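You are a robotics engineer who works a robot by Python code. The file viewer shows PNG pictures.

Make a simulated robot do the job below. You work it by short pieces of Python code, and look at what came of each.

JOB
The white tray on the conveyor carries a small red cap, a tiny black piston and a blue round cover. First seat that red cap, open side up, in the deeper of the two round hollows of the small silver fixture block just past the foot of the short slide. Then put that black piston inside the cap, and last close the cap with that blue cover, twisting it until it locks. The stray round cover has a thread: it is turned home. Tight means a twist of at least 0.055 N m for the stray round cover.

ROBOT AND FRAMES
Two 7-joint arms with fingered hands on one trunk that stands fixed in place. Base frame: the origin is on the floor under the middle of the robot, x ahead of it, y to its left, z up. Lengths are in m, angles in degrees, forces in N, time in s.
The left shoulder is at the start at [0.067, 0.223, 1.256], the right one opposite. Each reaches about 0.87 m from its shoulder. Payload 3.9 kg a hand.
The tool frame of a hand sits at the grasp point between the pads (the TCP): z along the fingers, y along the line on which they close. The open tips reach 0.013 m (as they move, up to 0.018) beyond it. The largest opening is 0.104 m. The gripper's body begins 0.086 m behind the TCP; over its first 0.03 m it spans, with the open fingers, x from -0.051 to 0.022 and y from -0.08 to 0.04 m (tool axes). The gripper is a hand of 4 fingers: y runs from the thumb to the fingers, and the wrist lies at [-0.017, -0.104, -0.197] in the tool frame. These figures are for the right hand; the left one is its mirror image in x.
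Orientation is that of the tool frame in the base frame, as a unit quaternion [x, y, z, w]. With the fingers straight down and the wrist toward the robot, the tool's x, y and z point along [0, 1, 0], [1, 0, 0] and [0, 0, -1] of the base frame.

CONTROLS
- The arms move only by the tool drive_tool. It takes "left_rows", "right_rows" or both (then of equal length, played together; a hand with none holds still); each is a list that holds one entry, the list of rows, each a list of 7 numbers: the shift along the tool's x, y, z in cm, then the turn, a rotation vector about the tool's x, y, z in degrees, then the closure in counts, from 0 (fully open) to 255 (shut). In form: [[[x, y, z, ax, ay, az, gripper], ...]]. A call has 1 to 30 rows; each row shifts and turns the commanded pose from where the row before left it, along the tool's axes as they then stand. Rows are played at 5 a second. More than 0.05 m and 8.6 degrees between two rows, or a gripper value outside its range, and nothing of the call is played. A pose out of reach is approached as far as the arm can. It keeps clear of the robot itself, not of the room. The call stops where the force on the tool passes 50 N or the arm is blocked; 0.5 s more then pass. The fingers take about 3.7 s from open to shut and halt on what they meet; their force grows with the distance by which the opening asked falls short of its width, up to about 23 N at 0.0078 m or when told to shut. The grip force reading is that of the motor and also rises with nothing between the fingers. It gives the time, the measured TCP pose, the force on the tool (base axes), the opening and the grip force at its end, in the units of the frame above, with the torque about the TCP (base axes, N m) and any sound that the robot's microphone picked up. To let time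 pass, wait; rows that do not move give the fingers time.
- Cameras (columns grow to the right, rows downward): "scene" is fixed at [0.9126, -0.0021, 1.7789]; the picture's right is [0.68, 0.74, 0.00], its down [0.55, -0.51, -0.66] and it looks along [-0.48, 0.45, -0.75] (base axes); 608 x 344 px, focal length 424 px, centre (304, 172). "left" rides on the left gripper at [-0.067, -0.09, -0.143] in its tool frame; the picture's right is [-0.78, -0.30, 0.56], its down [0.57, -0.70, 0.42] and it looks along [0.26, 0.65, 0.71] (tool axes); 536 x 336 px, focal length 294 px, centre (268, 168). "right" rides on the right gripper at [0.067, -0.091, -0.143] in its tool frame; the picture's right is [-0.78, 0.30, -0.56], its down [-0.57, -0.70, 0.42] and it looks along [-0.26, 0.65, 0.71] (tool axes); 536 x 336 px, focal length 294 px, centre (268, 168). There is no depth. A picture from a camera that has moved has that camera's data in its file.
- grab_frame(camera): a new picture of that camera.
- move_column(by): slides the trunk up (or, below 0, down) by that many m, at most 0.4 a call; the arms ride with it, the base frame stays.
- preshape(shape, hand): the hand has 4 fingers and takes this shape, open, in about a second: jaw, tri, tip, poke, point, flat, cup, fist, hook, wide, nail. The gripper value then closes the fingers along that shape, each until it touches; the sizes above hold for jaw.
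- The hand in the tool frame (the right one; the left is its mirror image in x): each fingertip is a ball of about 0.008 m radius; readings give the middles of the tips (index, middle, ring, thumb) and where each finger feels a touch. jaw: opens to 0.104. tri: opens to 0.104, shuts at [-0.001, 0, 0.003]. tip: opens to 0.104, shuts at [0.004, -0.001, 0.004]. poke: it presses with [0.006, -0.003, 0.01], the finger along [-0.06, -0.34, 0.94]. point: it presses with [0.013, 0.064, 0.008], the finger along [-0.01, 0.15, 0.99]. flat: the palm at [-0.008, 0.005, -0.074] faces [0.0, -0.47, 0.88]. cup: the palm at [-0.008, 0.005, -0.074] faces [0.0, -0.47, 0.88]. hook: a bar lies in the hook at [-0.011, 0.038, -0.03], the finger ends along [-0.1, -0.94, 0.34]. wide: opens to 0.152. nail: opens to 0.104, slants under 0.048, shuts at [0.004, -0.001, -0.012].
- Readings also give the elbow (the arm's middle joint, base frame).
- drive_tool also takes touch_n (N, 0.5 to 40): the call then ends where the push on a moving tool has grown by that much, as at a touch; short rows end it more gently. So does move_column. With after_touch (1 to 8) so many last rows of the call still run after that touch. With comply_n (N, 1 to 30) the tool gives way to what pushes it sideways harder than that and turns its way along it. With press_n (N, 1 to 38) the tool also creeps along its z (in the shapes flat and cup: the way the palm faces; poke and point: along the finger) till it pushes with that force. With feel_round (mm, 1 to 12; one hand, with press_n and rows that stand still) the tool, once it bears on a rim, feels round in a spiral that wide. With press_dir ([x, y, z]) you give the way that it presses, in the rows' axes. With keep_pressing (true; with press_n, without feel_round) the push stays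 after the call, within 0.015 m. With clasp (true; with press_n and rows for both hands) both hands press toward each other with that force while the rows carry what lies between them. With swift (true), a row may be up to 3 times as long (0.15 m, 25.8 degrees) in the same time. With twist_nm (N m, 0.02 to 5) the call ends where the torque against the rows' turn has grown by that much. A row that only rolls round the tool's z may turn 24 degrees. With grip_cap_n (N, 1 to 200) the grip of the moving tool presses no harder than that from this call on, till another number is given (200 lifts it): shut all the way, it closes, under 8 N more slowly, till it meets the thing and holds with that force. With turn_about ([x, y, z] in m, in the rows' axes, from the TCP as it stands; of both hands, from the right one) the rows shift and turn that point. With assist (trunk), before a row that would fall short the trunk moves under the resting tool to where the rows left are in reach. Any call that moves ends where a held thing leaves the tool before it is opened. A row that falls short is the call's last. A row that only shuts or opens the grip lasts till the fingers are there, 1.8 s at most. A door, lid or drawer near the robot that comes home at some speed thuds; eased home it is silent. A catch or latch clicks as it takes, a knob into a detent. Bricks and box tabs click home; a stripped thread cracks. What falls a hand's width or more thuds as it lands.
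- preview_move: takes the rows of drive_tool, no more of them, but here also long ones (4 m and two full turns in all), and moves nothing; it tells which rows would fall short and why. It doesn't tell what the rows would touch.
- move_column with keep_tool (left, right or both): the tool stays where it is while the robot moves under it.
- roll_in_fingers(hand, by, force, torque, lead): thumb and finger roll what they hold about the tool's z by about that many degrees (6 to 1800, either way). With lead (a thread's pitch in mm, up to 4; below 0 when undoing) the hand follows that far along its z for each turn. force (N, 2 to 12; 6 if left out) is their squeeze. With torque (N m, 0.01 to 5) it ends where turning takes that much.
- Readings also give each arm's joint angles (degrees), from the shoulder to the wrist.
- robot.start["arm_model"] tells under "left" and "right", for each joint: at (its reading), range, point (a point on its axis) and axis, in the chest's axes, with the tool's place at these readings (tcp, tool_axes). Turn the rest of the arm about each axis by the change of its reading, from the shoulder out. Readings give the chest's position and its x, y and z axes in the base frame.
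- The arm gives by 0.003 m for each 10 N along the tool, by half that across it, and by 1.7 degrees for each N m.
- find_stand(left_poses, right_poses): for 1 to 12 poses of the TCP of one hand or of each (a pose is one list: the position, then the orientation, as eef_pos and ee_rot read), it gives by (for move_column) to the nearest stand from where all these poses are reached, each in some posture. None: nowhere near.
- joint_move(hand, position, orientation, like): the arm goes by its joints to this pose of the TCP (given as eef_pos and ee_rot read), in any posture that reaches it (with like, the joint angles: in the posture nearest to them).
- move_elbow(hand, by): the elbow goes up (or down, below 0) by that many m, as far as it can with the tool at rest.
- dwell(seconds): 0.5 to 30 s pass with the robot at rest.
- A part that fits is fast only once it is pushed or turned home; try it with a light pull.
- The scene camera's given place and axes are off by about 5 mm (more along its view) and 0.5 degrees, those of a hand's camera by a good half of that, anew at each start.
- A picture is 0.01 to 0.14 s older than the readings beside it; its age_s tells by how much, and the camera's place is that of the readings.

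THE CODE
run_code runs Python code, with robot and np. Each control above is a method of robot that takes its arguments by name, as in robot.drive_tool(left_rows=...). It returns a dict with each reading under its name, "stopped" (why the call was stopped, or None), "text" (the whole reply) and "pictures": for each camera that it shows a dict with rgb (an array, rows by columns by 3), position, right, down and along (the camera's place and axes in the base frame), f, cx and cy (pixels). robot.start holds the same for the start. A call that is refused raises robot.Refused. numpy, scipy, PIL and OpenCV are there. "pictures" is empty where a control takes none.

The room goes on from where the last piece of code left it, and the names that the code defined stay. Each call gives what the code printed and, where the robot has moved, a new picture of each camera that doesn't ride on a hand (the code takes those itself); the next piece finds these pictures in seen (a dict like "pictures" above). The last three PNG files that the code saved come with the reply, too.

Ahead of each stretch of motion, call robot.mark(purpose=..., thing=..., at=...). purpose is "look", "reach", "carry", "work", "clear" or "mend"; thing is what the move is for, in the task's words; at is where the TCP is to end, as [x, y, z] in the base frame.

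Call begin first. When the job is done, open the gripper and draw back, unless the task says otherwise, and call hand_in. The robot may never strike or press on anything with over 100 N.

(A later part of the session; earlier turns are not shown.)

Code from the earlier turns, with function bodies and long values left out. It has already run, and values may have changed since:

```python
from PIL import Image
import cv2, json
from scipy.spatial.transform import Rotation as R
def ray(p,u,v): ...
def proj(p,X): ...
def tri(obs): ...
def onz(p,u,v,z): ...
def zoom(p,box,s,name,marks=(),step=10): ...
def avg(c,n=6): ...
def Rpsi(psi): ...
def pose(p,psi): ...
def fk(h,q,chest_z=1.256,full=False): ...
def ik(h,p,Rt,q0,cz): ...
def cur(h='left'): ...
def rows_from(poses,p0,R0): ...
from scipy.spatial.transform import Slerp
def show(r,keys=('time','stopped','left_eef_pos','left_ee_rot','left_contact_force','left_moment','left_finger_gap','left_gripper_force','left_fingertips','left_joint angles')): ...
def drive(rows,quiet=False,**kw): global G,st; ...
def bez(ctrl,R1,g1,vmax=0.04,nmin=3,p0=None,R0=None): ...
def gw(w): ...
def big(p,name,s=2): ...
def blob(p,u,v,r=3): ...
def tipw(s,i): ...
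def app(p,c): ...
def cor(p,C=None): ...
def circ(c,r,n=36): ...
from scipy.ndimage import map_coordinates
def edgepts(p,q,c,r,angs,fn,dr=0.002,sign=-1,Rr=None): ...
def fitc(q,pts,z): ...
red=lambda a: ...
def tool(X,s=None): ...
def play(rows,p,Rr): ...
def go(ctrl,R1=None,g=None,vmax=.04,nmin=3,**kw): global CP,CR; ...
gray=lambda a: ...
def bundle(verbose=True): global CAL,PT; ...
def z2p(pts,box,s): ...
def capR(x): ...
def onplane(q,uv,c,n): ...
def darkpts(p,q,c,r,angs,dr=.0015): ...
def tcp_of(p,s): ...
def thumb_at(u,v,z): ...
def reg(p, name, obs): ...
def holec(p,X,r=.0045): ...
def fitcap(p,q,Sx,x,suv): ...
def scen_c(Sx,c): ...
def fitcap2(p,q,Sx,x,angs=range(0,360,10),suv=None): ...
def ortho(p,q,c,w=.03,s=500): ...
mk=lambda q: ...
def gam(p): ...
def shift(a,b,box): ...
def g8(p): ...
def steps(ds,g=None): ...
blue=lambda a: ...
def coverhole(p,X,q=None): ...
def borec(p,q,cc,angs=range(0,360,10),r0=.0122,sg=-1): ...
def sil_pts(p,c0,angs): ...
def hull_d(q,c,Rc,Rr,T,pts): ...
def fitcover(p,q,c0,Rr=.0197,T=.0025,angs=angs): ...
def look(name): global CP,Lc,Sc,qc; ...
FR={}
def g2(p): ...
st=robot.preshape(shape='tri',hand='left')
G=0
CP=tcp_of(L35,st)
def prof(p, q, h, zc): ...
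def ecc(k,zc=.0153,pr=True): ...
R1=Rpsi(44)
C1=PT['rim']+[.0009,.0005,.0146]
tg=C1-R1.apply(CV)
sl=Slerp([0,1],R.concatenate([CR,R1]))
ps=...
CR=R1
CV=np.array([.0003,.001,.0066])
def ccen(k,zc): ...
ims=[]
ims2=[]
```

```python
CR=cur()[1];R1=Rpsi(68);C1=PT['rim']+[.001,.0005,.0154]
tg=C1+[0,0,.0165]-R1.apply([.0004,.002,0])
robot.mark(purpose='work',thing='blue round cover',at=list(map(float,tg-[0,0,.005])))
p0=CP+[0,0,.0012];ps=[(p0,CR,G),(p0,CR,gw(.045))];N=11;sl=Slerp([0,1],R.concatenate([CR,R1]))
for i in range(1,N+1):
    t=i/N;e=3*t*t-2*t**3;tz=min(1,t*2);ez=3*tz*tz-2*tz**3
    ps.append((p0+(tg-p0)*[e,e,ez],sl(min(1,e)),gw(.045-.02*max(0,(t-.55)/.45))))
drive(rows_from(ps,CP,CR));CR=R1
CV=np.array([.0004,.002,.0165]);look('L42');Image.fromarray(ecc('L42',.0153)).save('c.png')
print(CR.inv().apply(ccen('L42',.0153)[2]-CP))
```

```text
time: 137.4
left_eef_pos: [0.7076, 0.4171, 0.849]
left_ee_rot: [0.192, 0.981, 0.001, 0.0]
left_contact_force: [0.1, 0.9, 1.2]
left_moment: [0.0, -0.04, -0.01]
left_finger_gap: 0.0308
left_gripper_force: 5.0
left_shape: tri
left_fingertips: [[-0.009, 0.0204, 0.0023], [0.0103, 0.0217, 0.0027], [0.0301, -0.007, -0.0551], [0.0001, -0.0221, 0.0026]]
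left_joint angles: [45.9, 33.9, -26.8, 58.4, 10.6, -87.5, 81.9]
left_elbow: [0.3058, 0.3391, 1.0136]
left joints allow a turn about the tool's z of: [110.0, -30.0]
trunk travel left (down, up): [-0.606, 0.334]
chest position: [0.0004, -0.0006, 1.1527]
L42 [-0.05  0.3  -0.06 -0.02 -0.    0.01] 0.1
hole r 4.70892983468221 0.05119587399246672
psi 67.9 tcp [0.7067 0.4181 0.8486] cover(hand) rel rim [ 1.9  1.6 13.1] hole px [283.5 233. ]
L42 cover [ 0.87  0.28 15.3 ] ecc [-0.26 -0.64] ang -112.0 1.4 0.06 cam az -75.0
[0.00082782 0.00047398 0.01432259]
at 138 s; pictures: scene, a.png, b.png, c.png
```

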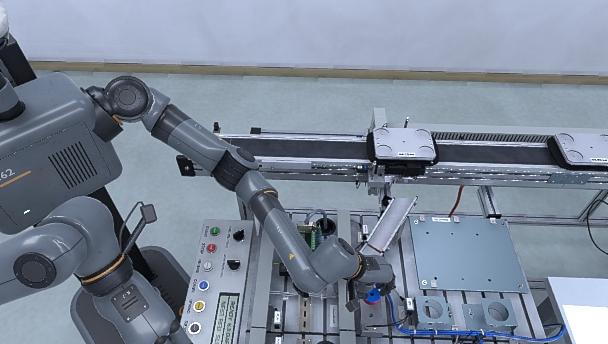

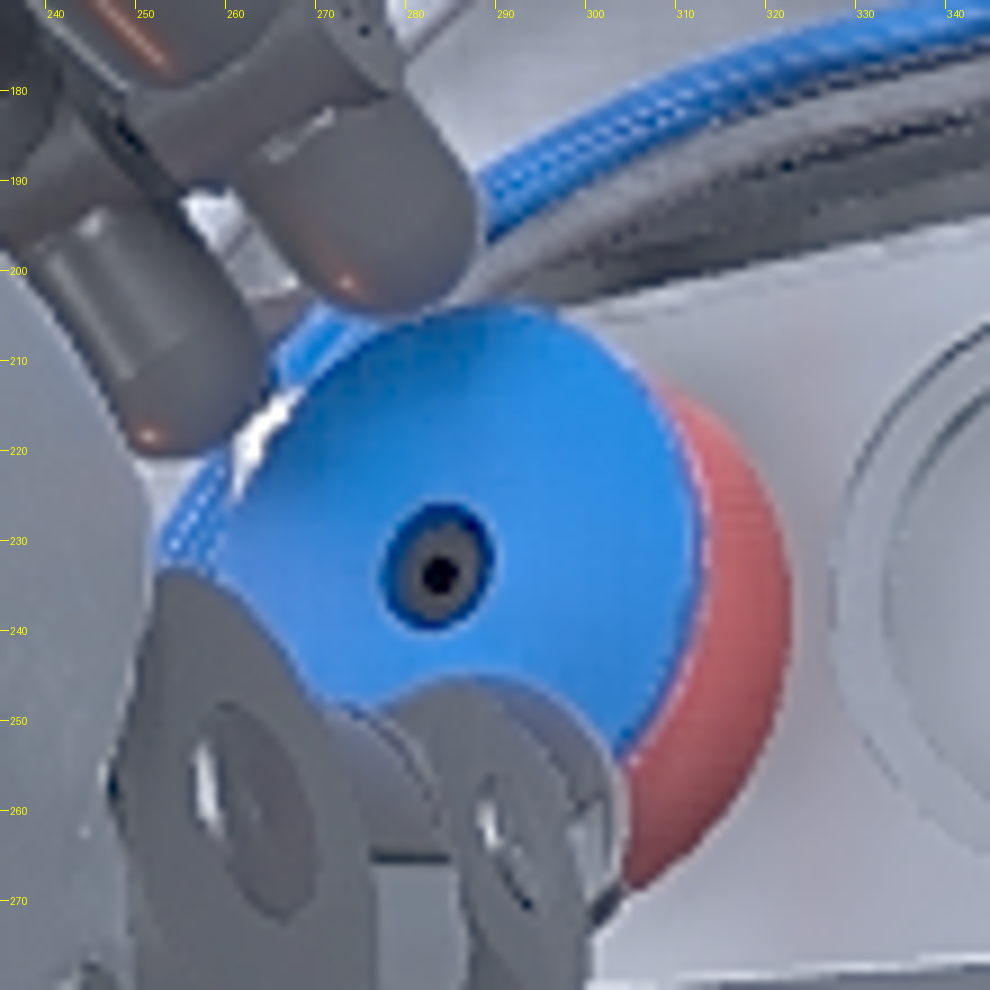

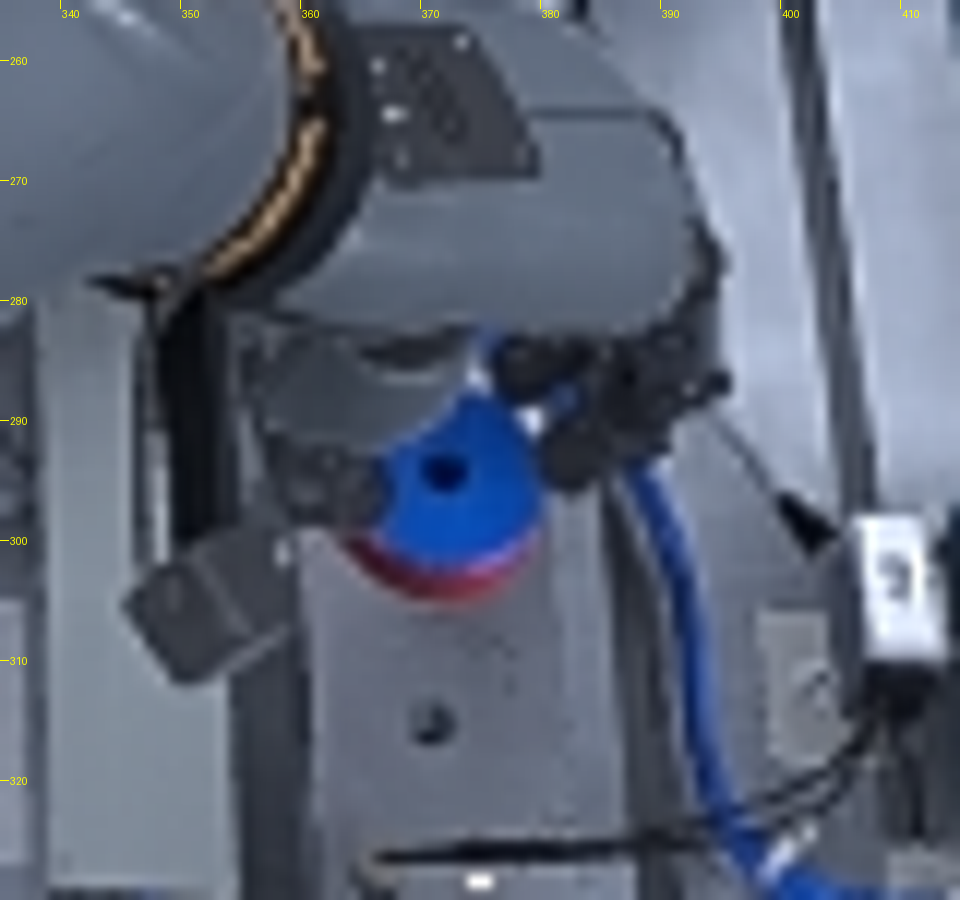

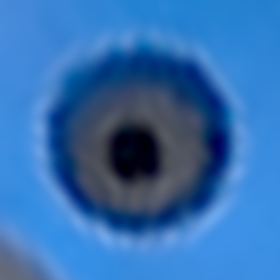

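```python
g=gw(.015)
drive([[.03,-.12,0,0,0,0,gw(.022)],[0,0,0,0,0,0,g],[0,0,.2,0,0,0,g]],quiet=True)
print(st['left_finger_gap'],st['left_fingertips'],st.get('left_touch'),st['left_contact_force'],st['left_moment'])
drive([[0,-.06,0,0,0,0,G]]*4+[[0,0,0,0,0,3.5,G]]*26,press_n=14,twist_nm=0.1,turn_about=[.0004,.0036,.0115])
CV=np.array([.0004,.002,.011]);look('L43');Image.fromarray(ecc('L43',.0153)).save('c.png')
```

```text
0.013 [[-0.0078, 0.0144, 0.004], [0.0108, 0.0167, 0.0043], [0.0296, -0.0069, -0.0543], [0.0004, -0.0156, 0.0031]] [[-0.0128, 0.016, 0.0128], None, None, None] [0.6, -1.0, 1.7] [-0.04, -0.02, -0.01]
time: 142.0
left_eef_pos: [0.7055, 0.4184, 0.8475]
left_ee_rot: [0.29, 0.957, 0.01, 0.007]
left_contact_force: [0.3, 2.1, 4.1]
left_moment: [0.02, -0.06, -0.01]
left_finger_gap: 0.0129
left_gripper_force: 0.1
left_shape: tri
left_fingertips: [[-0.0079, 0.0138, 0.0041], [0.0108, 0.0167, 0.0043], [0.0296, -0.0069, -0.0543], [0.0004, -0.0156, 0.0031]]
left_touch: [[-0.0114, 0.0153, 0.0122], -, -, -]
left_joint angles: [40.9, 37.0, -25.8, 65.9, 11.7, -81.8, 73.4]
left_elbow: [0.2846, 0.3622, 1.0016]
left joints allow a turn about the tool's z of: [100.0, -40.0]
trunk travel left (down, up): [-0.606, 0.334]
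chest position: [-0.0019, 0.0014, 1.1537]
stopped in row 8 (left hand): the torque grew by the amount asked; the commanded pose is now the measured one
L43 [-0.55  0.24  0.13 -0.01 -0.03  0.01] 0.4
hole r 4.309938713885256 0.18118551737139477
psi 56.3 tcp [0.706  0.4182 0.847 ] cover(hand) rel rim [ 1.8  1.7 17.1] hole px [284.1 231.3]
L43 cover [ 1.13  0.33 15.3 ] ecc [-0.27 -0.68] ang -112.0 1.5 0.14 cam az -89.0
at 142 s; pictures: scene, a.png, b.png, c.png
```

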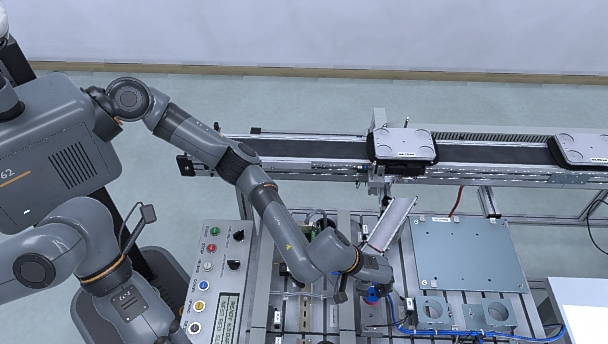

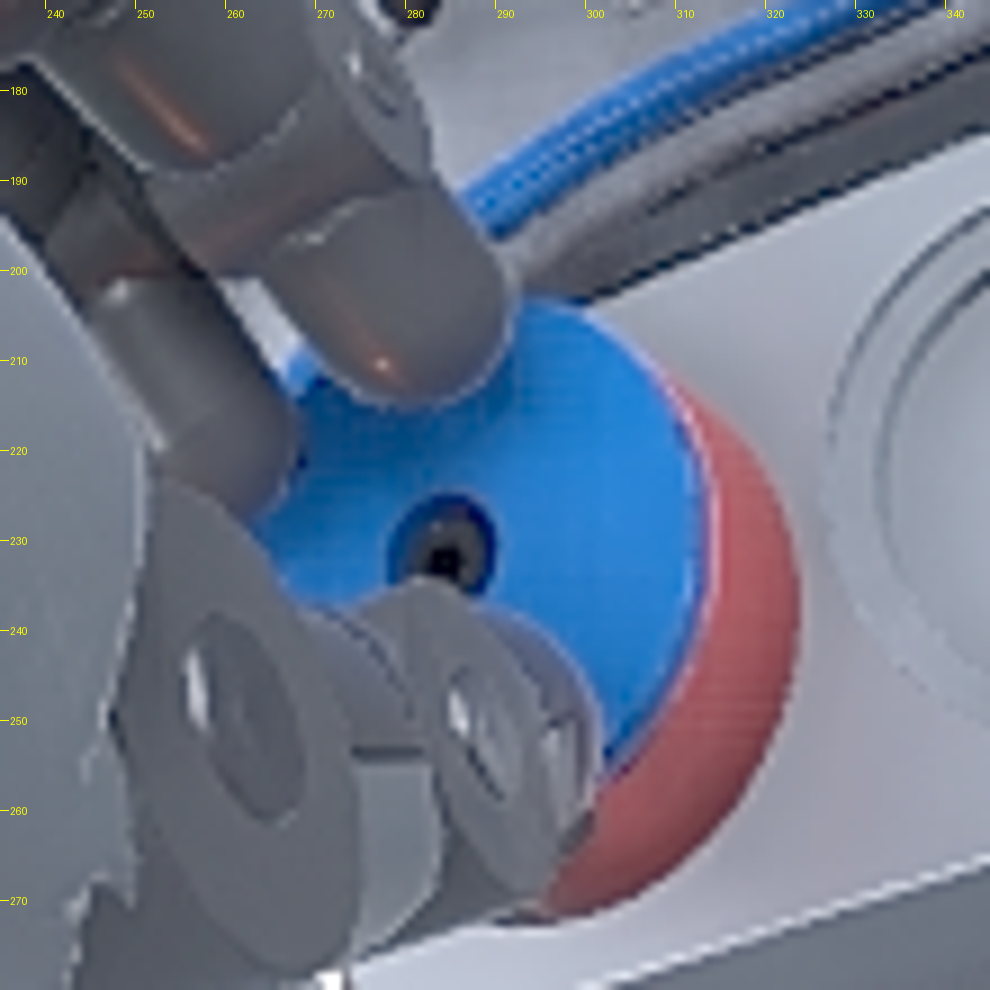

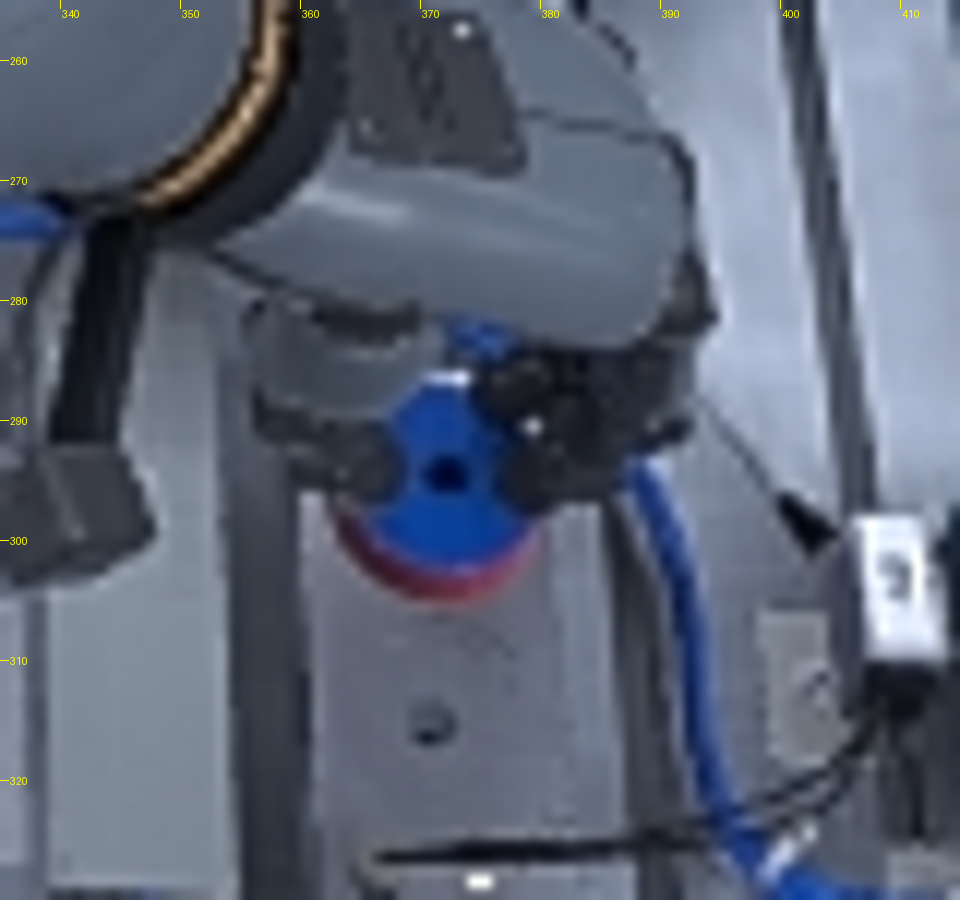

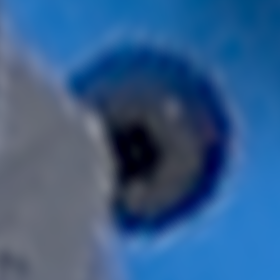

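```python
CR=cur()[1];R1=Rpsi(62);C1=PT['rim']+[.001,.0003,.0154];CV=np.array([.0003,.0012,.0076])
tg=C1-R1.apply(CV)
robot.mark(purpose='work',thing='blue round cover',at=list(map(float,tg)))
sl=Slerp([0,1],R.concatenate([CR,R1]))
ps=[(CP+[0,0,.003],CR,G),(CP+[0,0,.003],CR,gw(.044)),((CP+tg)/2+[0,0,.003],sl(.5),gw(.044)),(tg+[0,0,.002],sl(.9),gw(.044)),(tg,R1,gw(.044))]
drive(rows_from(ps,CP,CR),quiet=True);CR=R1
look('L44');ecc('L44',.0153);d=CR.inv().apply(ccen('L44',.0153)[2]-CP)-CV;print('off',d)
drive([[*map(float,d*100),0,0,0,gw(.041)],[0,0,0,0,0,0,gw(.028)]],grip_cap_n=9)
look('L45');Image.fromarray(ecc('L45',.0153)).save('c.png')
```

```text
L44 [-0.03  0.77 -0.14 -0.04  0.    0.01] 0.6
hole r 4.695529706379054 0.04544251060720672
psi 62.1 tcp [0.7055 0.4177 0.8397] cover(hand) rel rim [ 0.6  0.3 13.1] hole px [278.3 228. ]
L44 cover [ 0.97 -0.25 15.3 ] ecc [-0.3  -0.72] ang -113.0 1.41 0.05 cam az -81.0
off [-0.00056969 -0.00034699 -0.00216228]
time: 145.5
left_eef_pos: [0.7066, 0.4162, 0.8433]
left_ee_rot: [0.241, 0.97, -0.002, -0.001]
left_contact_force: [1.2, -0.1, 2.4]
left_moment: [0.01, 0.03, 0.03]
left_finger_gap: 0.0315
left_gripper_force: 5.2
left_shape: tri
left_fingertips: [[-0.0088, 0.0216, 0.0036], [0.0112, 0.0224, 0.0039], [0.0302, -0.0073, -0.0575], [-0.0003, -0.0241, 0.0015]]
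left_touch: [[-0.0083, 0.0167, 0.0081], [0.0096, 0.0171, 0.0087], -, [0.0018, -0.0193, 0.0073]]
left_joint angles: [43.6, 34.8, -26.0, 61.2, 11.1, -84.6, 77.1]
left_elbow: [0.2975, 0.3474, 1.0053]
left joints allow a turn about the tool's z of: [110.0, -30.0]
trunk travel left (down, up): [-0.606, 0.334]
chest position: [-0.0002, 0.0004, 1.1525]
L45 [ 0.12  0.4  -0.11 -0.02  0.01  0.  ] 0.2
hole r 4.6152169672177035 0.045470072371948334
psi 62.1 tcp [0.7058 0.4171 0.8419] cover(hand) rel rim [ 0.9 -0.3 15.3] hole px [279.4 232.2]
L45 cover [-0.26 -1.81 15.3 ] ecc [-0.21 -0.61] ang -109.0 1.41 0.07 cam az -81.0
at 145 s; pictures: scene, a.png, b.png, c.png
```

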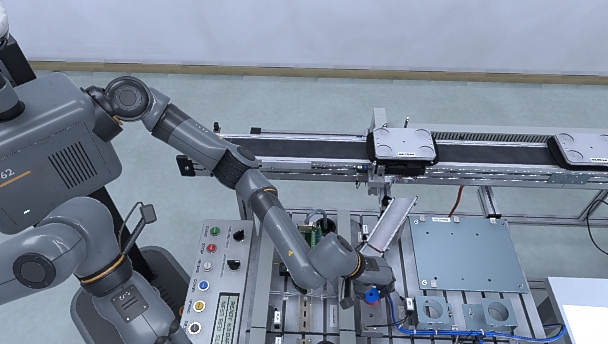

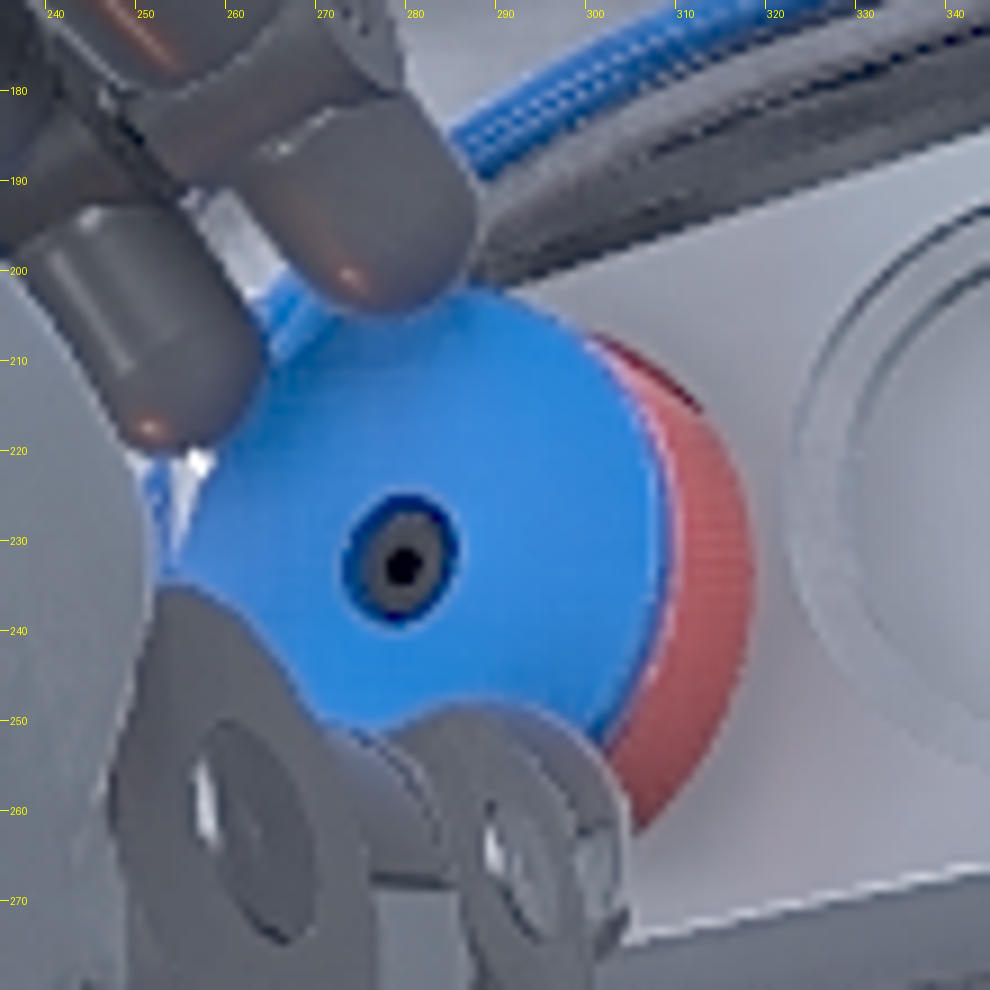

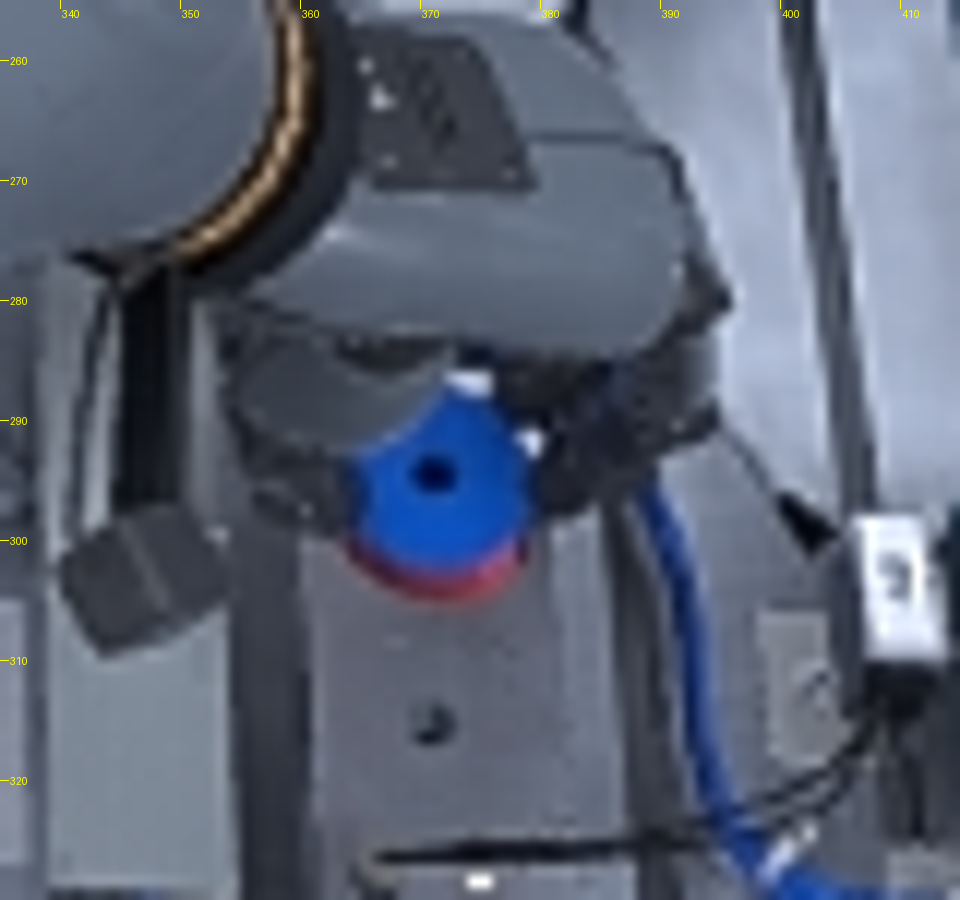

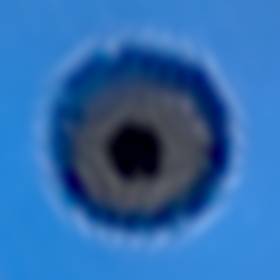

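```python
CV=CR.inv().apply(ccen('L45',.0153)[2]-CP);print(CV)
drive([[0,.03,0,0,0,0,G]]*2+[[0,0,0,0,0,4,G]]*22,press_n=5,twist_nm=0.085,turn_about=[float(CV[0]),float(CV[1])+.0005,.008])
look('L46');Image.fromarray(ecc('L46',.0153)).save('c.png')
```

```text
[ 0.00065667 -0.00068157  0.00759179]
time: 150.7
left_eef_pos: [0.7051, 0.4145, 0.8432]
left_ee_rot: [0.847, 0.531, -0.005, 0.002]
left_contact_force: [-1.7, -2.1, 4.0]
left_moment: [-0.04, 0.1, 0.06]
left_finger_gap: 0.0256
left_gripper_force: 0.3
left_shape: tri
left_fingertips: [[-0.0076, 0.0184, 0.0045], [0.0111, 0.0202, 0.0038], [0.03, -0.0067, -0.0557], [-0.0009, -0.0213, 0.0014]]
left_touch: [-, -, -, [-0.0002, -0.0223, 0.0096]]
left_joint angles: [42.2, 47.5, -19.2, 59.4, 69.3, -63.4, -27.4]
left_elbow: [0.2759, 0.4022, 1.0384]
left joints allow a turn about the tool's z of: [20.0, -120.0]
trunk travel left (down, up): [-0.606, 0.334]
chest position: [-0.0011, -0.0007, 1.1539]
L46 [-0.69 -0.17  0.07  0.01 -0.04  0.  ] 0.5
hole r 4.530828097182858 0.06130016955729145
psi -25.8 tcp [0.7057 0.4149 0.8446] cover(hand) rel rim [ 0.2 -2.8 18. ] hole px [279.1 238.4]
L46 cover [-0.32  0.88 15.3 ] ecc [-0.69 -0.11] ang -171.0 1.42 0.05 cam az -167.0
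at 151 s; pictures: scene, a.png, b.png, c.png
```

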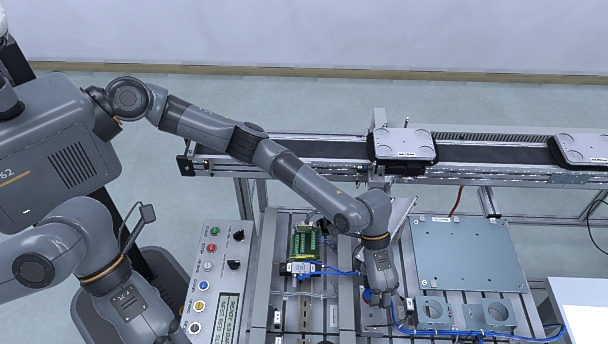

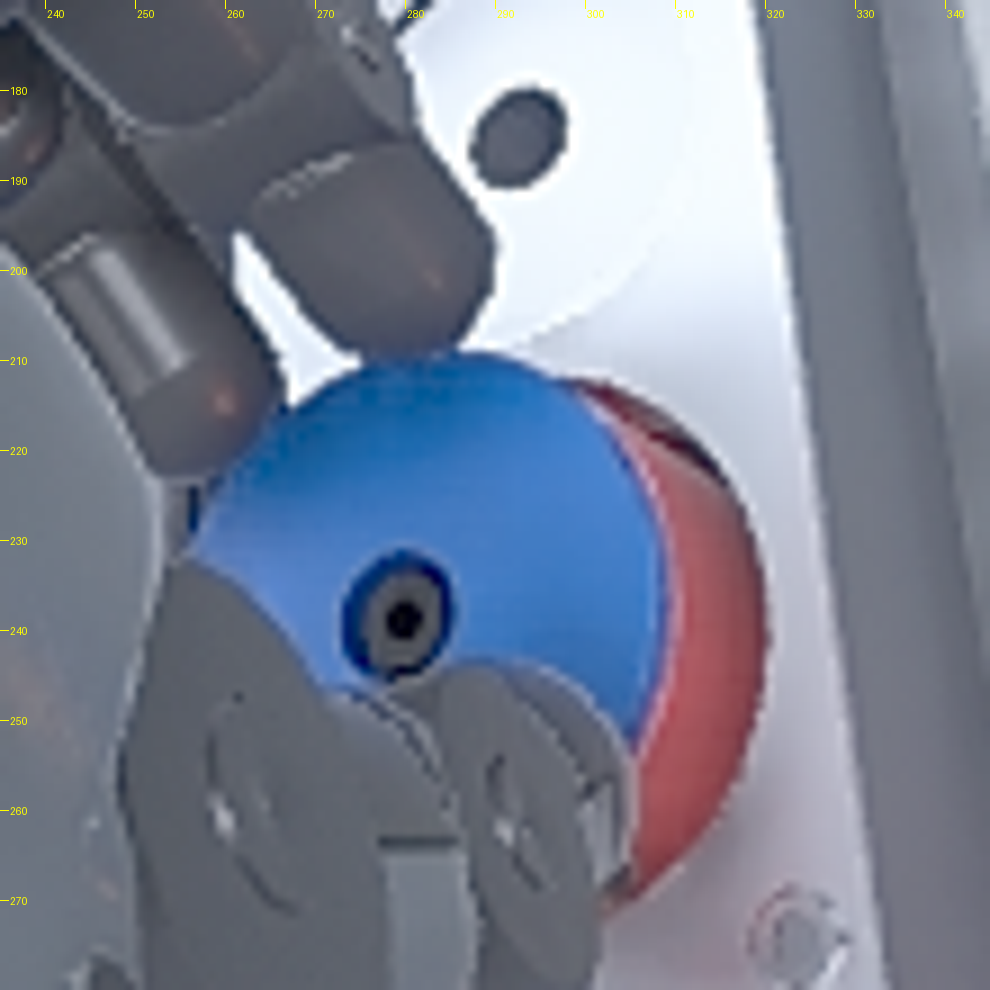

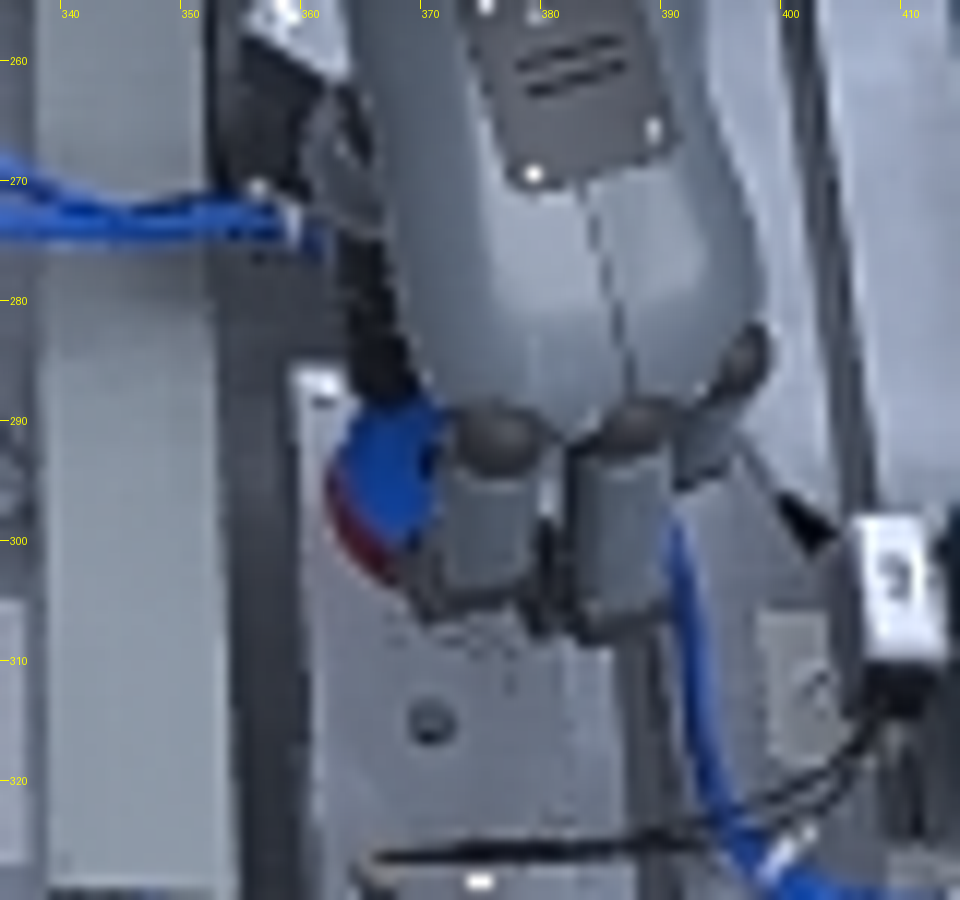

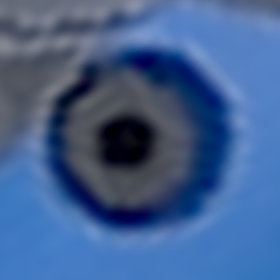

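```python
def rel(k,zc=.0153):
    p,qq,cc=ccen(k,zc);img=p['rgb'].astype(float);d=qq['position']-cc;a0=np.arctan2(d[1],d[0])
    out=[];As=a0+np.radians(np.arange(-14,52,3));rr=np.arange(.018,.0215,.00005)
    for a in As:
        v=np.mean([map_coordinates(img[...,0]*.5+img[...,1],(lambda uv:[uv[:,1]-.5,uv[:,0]-.5])(proj(qq,cc-[0,0,.0035]+rr[:,None]*[np.cos(b),np.sin(b),0])),order=3) for b in a+np.radians([-2,0,2])],0)
        i0=np.argmin(v[:40]);i1=i0+np.argmax(v[i0:]);j=i0+np.argmax(v[i0:]>(v[i0]+v[i1])/2);out.append(rr[j]*1000)
    out=np.array(out);print(k,'az',np.degrees(a0).round(),'pos',((cc-PT['rim'])*1000)[:2].round(1),'edge',[out[i:i+5].mean().round(2) for i in (0,5,10,16)])
for k in ('L33','L34','L35','L36','L37','L39','L40','L41','L42','L44','L45','L46'): rel(k)
```

```text
L33 az -161.0 pos [0.5 0.3] edge [np.float64(19.4), np.float64(19.34), np.float64(19.39), np.float64(19.45)]
L34 az -179.0 pos [-0.1 -0. ] edge [np.float64(19.5), np.float64(19.48), np.float64(19.5), np.float64(19.5)]
L35 az -63.0 pos [-0.3  0.3] edge [np.float64(19.29), np.float64(19.36), np.float64(19.32), np.float64(19.46)]
L36 az -63.0 pos [-0.3  1.1] edge [np.float64(19.4), np.float64(19.44), np.float64(19.43), np.float64(19.55)]
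L37 az -168.0 pos [-0.9 -0.5] edge [np.float64(19.34), np.float64(19.29), np.float64(19.38), np.float64(19.43)]
L39 az -107.0 pos [1.  0.2] edge [np.float64(19.09), np.float64(19.32), np.float64(19.33), np.float64(19.37)]
L40 az -100.0 pos [0.5 0.7] edge [np.float64(19.08), np.float64(19.23), np.float64(19.3), np.float64(19.4)]
L41 az -129.0 pos [1.  0.3] edge [np.float64(19.12), np.float64(19.22), np.float64(19.11), np.float64(19.33)]
L42 az -75.0 pos [0.9 0.3] edge [np.float64(19.2), np.float64(19.26), np.float64(19.37), np.float64(19.43)]
L44 az -81.0 pos [ 1.  -0.2] edge [np.float64(19.24), np.float64(19.34), np.float64(19.4), np.float64(19.5)]
L45 az -81.0 pos [-0.3 -1.8] edge [np.float64(18.98), np.float64(19.19), np.float64(19.25), np.float64(19.37)]
L46 az -167.0 pos [-0.3  0.9] edge [np.float64(19.46), np.float64(19.4), np.float64(19.41), np.float64(19.42)]
at 151 s; pictures: none, as the robot has not moved
```

```python
CR=Rpsi(-26);R1=Rpsi(36);C1=PT['rim']+[-.0003,.0008,.0154];CV=np.array([.0005,0,.0062])
tg=C1-R1.apply(CV)
robot.mark(purpose='work',thing='blue round cover',at=list(map(float,tg)))
CP=CP-[0,0,.0012]
p0=CP+[0,0,.004];ps=[(p0,CR,G)];N=12
for i in range(1,N+1):
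    t=i/N;e=3*t*t-2*t**3;tz=max(0,(t-.5)*2);ez=3*tz*tz-2*tz**3
    ps.append((p0+(tg-p0)*[e,e,ez],Rpsi(-26+62*e),gw(.028+.017*min(1,t*3))))
drive(rows_from(ps,CP,CR),quiet=True);CR=R1
look('L47');ecc('L47',.0153);rel('L47');d=CR.inv().apply(ccen('L47',.0153)[2]-CP)-CV;print('off',d,st['left_eef_pos'])
drive([[*map(float,d*100),0,0,0,gw(.042)],[0,0,0,0,0,0,gw(.026)]],grip_cap_n=4)
look('L48');Image.fromarray(ecc('L48',.0153)).save('c.png');rel('L48')
```

```text
L47 [-0.52  0.64  0.08 -0.03 -0.03  0.01] 0.7
hole r 4.686954539703808 0.040303871860320584
psi 36.0 tcp [0.7046 0.4205 0.8389] cover(hand) rel rim [-1.   2.3 13.7] hole px [278.2 228.6]
L47 cover [-0.45  0.95 15.3 ] ecc [-0.48 -0.22] ang -155.0 1.53 0.07 cam az -107.0
L47 az -107.0 pos [-0.4  1. ] edge [np.float64(19.15), np.float64(19.23), np.float64(19.3), np.float64(19.55)]
off [-0.0013386  -0.00042349 -0.00159591] [0.7045, 0.419, 0.8387]
time: 155.1
left_eef_pos: [0.705, 0.4189, 0.8414]
left_ee_rot: [0.454, 0.891, -0.004, -0.004]
left_contact_force: [0.2, 0.4, 0.9]
left_moment: [0.02, 0.0, 0.01]
left_finger_gap: 0.032
left_gripper_force: 3.0
left_shape: tri
left_fingertips: [[-0.0088, 0.0241, 0.0038], [0.0112, 0.0236, 0.0051], [0.0299, -0.0073, -0.0575], [0.0, -0.0261, 0.0032]]
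left_touch: [[-0.0073, 0.0177, 0.0062], [0.0086, 0.0172, 0.0059], -, [0.0005, -0.0201, 0.0058]]
left_joint angles: [36.8, 40.5, -22.8, 70.6, 20.3, -72.3, 53.1]
left_elbow: [0.2651, 0.3818, 0.9959]
left joints allow a turn about the tool's z of: [80.0, -60.0]
trunk travel left (down, up): [-0.606, 0.334]
chest position: [-0.0001, 0.0003, 1.1541]
L48 [-0.39 -0.05  0.11  0.   -0.02  0.  ] 0.2
hole r 4.618739414386551 0.04247265447186477
psi 36.0 tcp [0.7052 0.4194 0.8407] cover(hand) rel rim [-0.4  1.2 15.5] hole px [278.7 230.1]
L48 cover [-0.12  0.92 15.3 ] ecc [-0.63 -0.33] ang -152.0 1.46 0.05 cam az -107.0
L48 az -107.0 pos [-0.1  0.9] edge [np.float64(19.08), np.float64(19.16), np.float64(19.33), np.float64(19.46)]
at 155 s; pictures: scene, a.png, b.png, c.png
```

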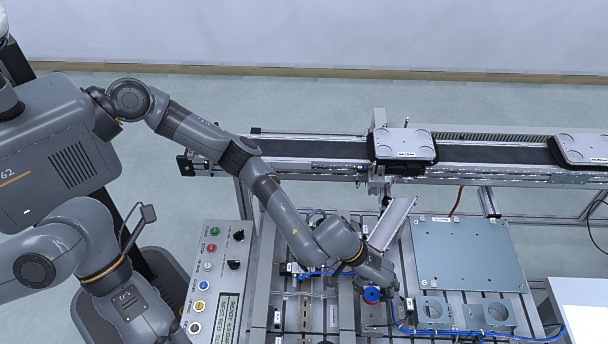

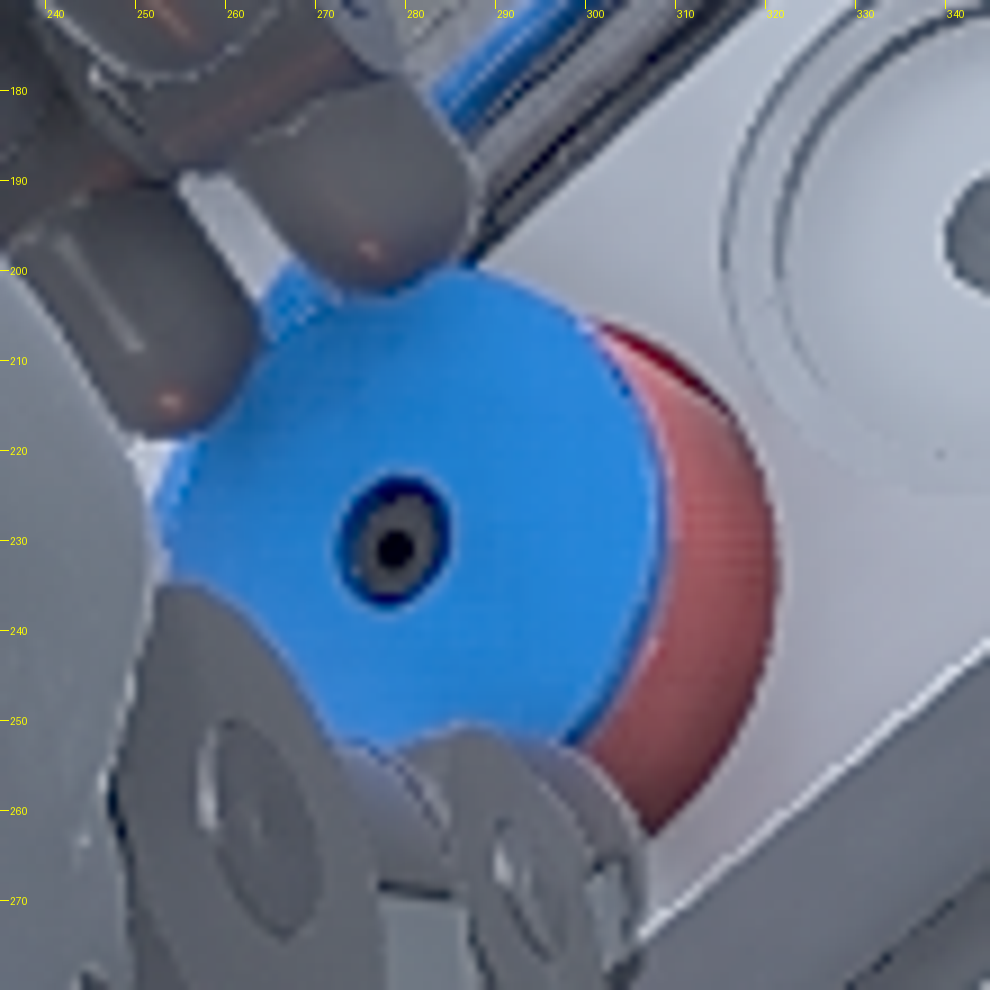

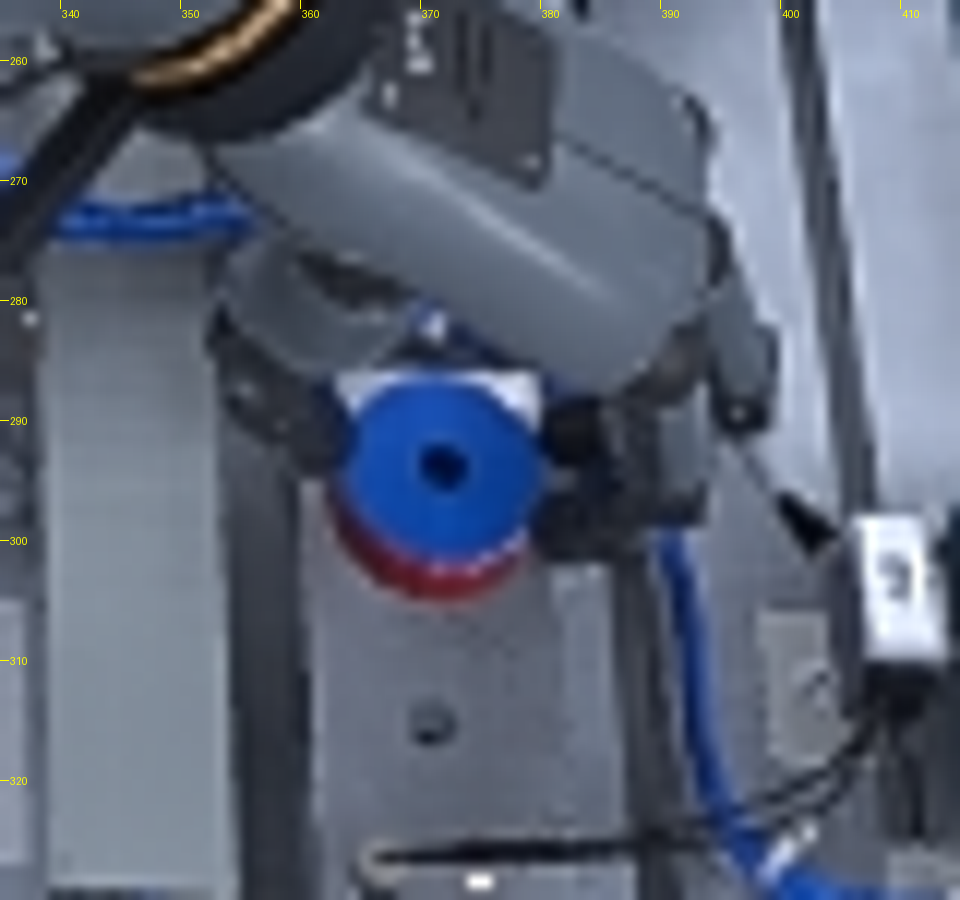

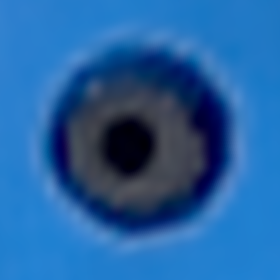

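```python
drive([[0,0,-.11,0,0,0,G]]*2)
look('L49');Image.fromarray(ecc('L49',.0170)).save('c.png');rel('L49',.017)
a=zoom(g2(FR['L48'][0]),(265,195,330,270),10,'a.png');b=zoom(g2(Lc),(265,195,330,270),10,'a.png')
Image.fromarray(np.hstack([np.array(a),np.array(b)])).save('a.png')
```

```text
time: 156.0
left_eef_pos: [0.7047, 0.4188, 0.8434]
left_ee_rot: [0.454, 0.891, -0.004, -0.004]
left_contact_force: [0.1, -0.6, 1.1]
left_moment: [-0.03, 0.03, -0.03]
left_finger_gap: 0.0319
left_gripper_force: 3.4
left_shape: tri
left_fingertips: [[-0.0094, 0.0219, 0.005], [0.0109, 0.0221, 0.0034], [0.0299, -0.0062, -0.0607], [-0.0004, -0.0237, 0.0018]]
left_touch: [[-0.0073, 0.017, 0.0061], [0.0087, 0.0161, 0.0074], -, [0.0003, -0.0213, 0.009]]
left_joint angles: [36.9, 40.6, -22.7, 70.7, 20.5, -72.6, 53.0]
left_elbow: [0.2633, 0.3779, 0.997]
left joints allow a turn about the tool's z of: [80.0, -60.0]
trunk travel left (down, up): [-0.606, 0.334]
chest position: [-0.0001, 0.0003, 1.1541]
L49 [-0.56 -0.6   0.22  0.03 -0.03 -0.01] 0.7
hole r 4.640374804962525 0.07912540139418933
psi 36.0 tcp [0.7056 0.4197 0.8426] cover(hand) rel rim [ 0.   1.5 17.4] hole px [280.9 233.5]
L49 cover [-1.58 -0.52 17.  ] ecc [-0.61 -0.32] ang -152.0 1.5 0.06 cam az -106.0
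L49 az -106.0 pos [-1.6 -0.5] edge [np.float64(19.43), np.float64(19.46), np.float64(19.49), np.float64(19.29)]
at 156 s; pictures: scene, b.png, c.png, a.png
```

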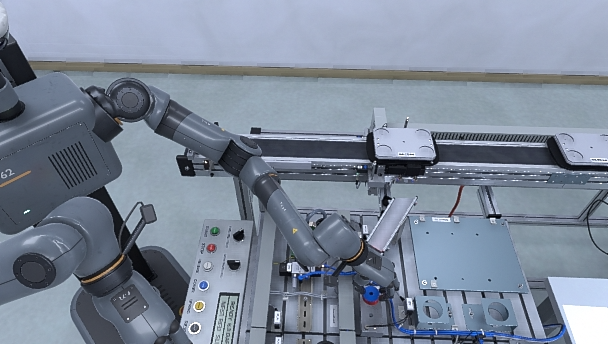

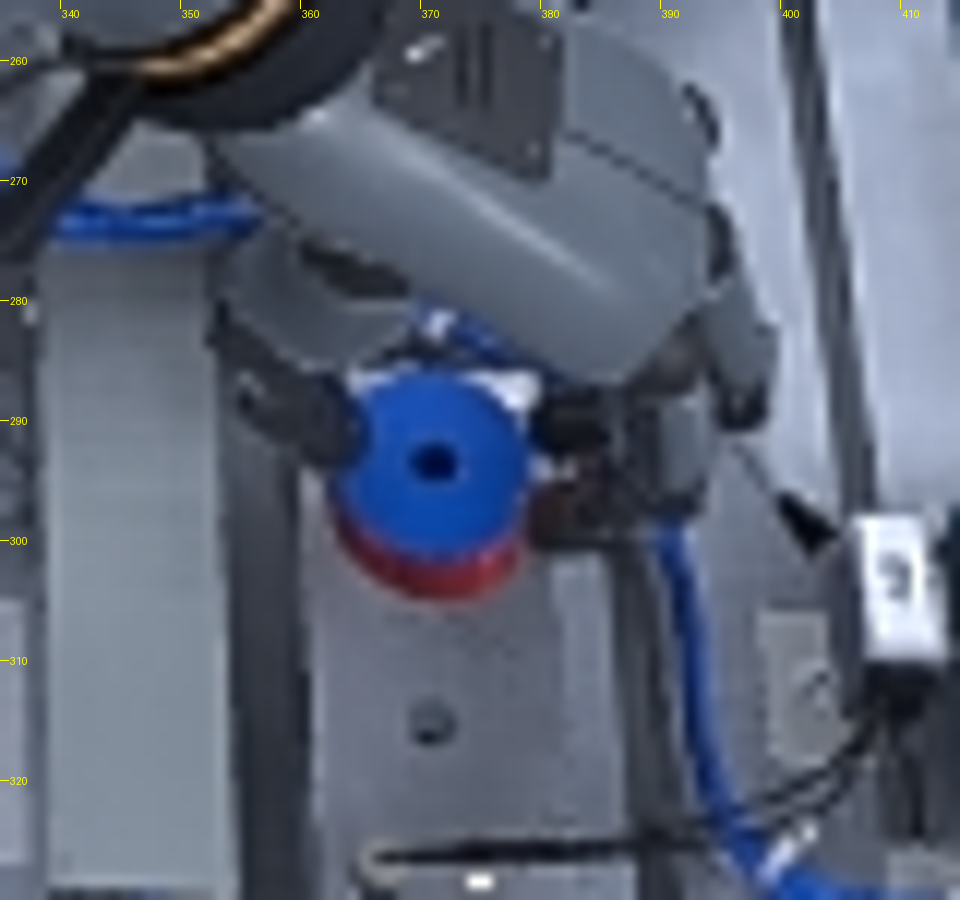

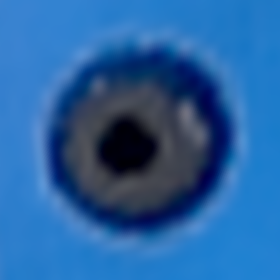

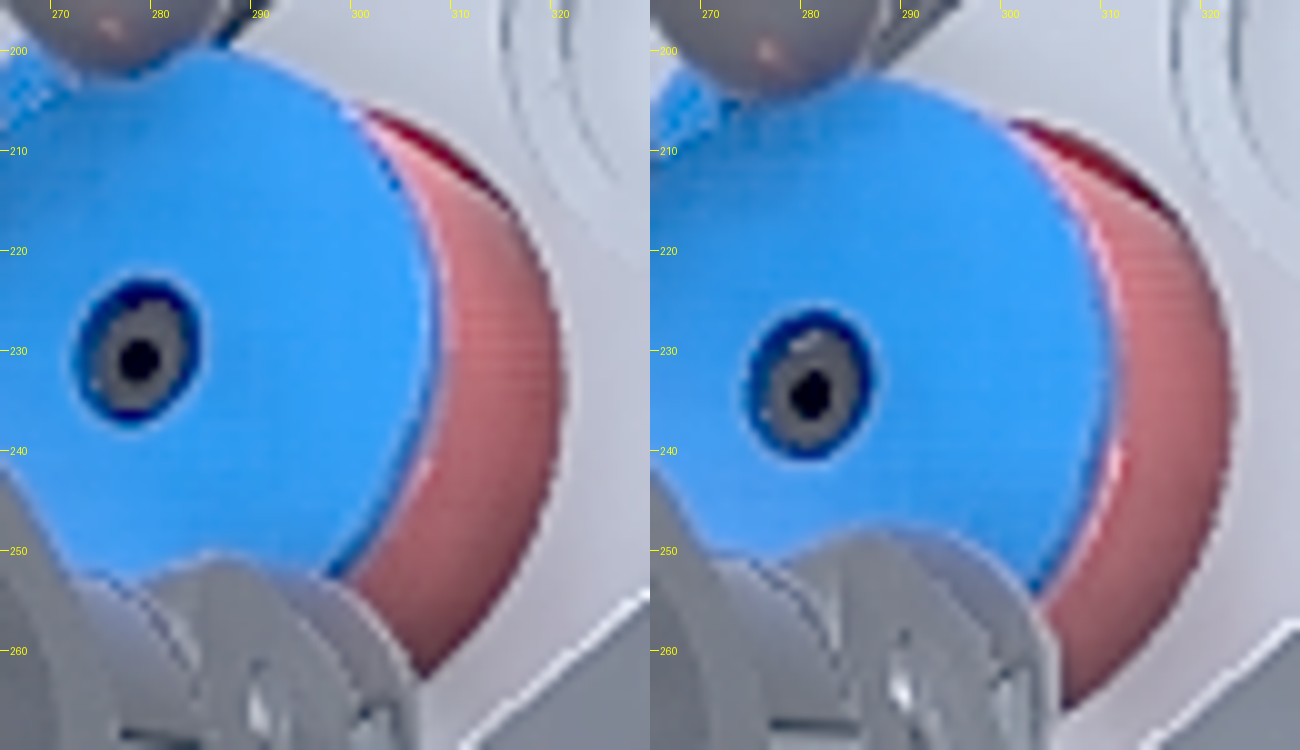

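```python
CP=(CP+cur()[0])/2
tg=PT['rim']+[0,0,.0154+.0080]-CR.apply([.0005,.0006,0])
robot.mark(purpose='work',thing='blue round cover',at=list(map(float,tg)))
ps=[(CP-[0,0,.0018],CR,G),(CP-[0,0,.0018],CR,gw(.043)),(tg,CR,gw(.043)),(tg,CR,gw(.023))]
drive(rows_from(ps,CP,CR),grip_cap_n=10)
CV=np.array([.0005,0,.008]);look('L50');Image.fromarray(ecc('L50',.0153)).save('c.png');print(CR.inv().apply(ccen('L50',.0153)[2]-CP))
```

```text
time: 158.4
left_eef_pos: [0.7058, 0.4181, 0.8422]
left_ee_rot: [0.454, 0.891, -0.004, -0.004]
left_contact_force: [-0.5, 0.3, 0.6]
left_moment: [-0.01, 0.03, 0.01]
left_finger_gap: 0.03
left_gripper_force: 5.1
left_shape: tri
left_fingertips: [[-0.0094, 0.0219, 0.005], [0.0111, 0.0219, 0.0039], [0.0298, -0.0068, -0.0568], [0.0004, -0.0252, 0.0029]]
left_touch: [[-0.0074, 0.0169, 0.0065], [0.0082, 0.0164, 0.0071], -, [-0.0004, -0.0194, 0.0078]]
left_joint angles: [36.8, 40.5, -22.7, 70.7, 20.3, -72.6, 53.1]
left_elbow: [0.2652, 0.3777, 0.9979]
left joints allow a turn about the tool's z of: [80.0, -60.0]
trunk travel left (down, up): [-0.606, 0.334]
chest position: [-0.0001, 0.0003, 1.1541]
L50 [-0.45 -0.29  0.15  0.02 -0.03 -0.  ] 0.3
hole r 4.655980432649342 0.06534964480764982
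psi 36.0 tcp [0.7054 0.4186 0.8422] cover(hand) rel rim [-0.2  0.4 15.2] hole px [280.3 232.1]
L50 cover [-0.78 -0.29 15.3 ] ecc [-0.36 -0.5 ] ang -126.0 1.51 0.06 cam az -106.0
[ 0.00032554 -0.00095272  0.00789918]
at 158 s; pictures: scene, a.png, b.png, c.png
```

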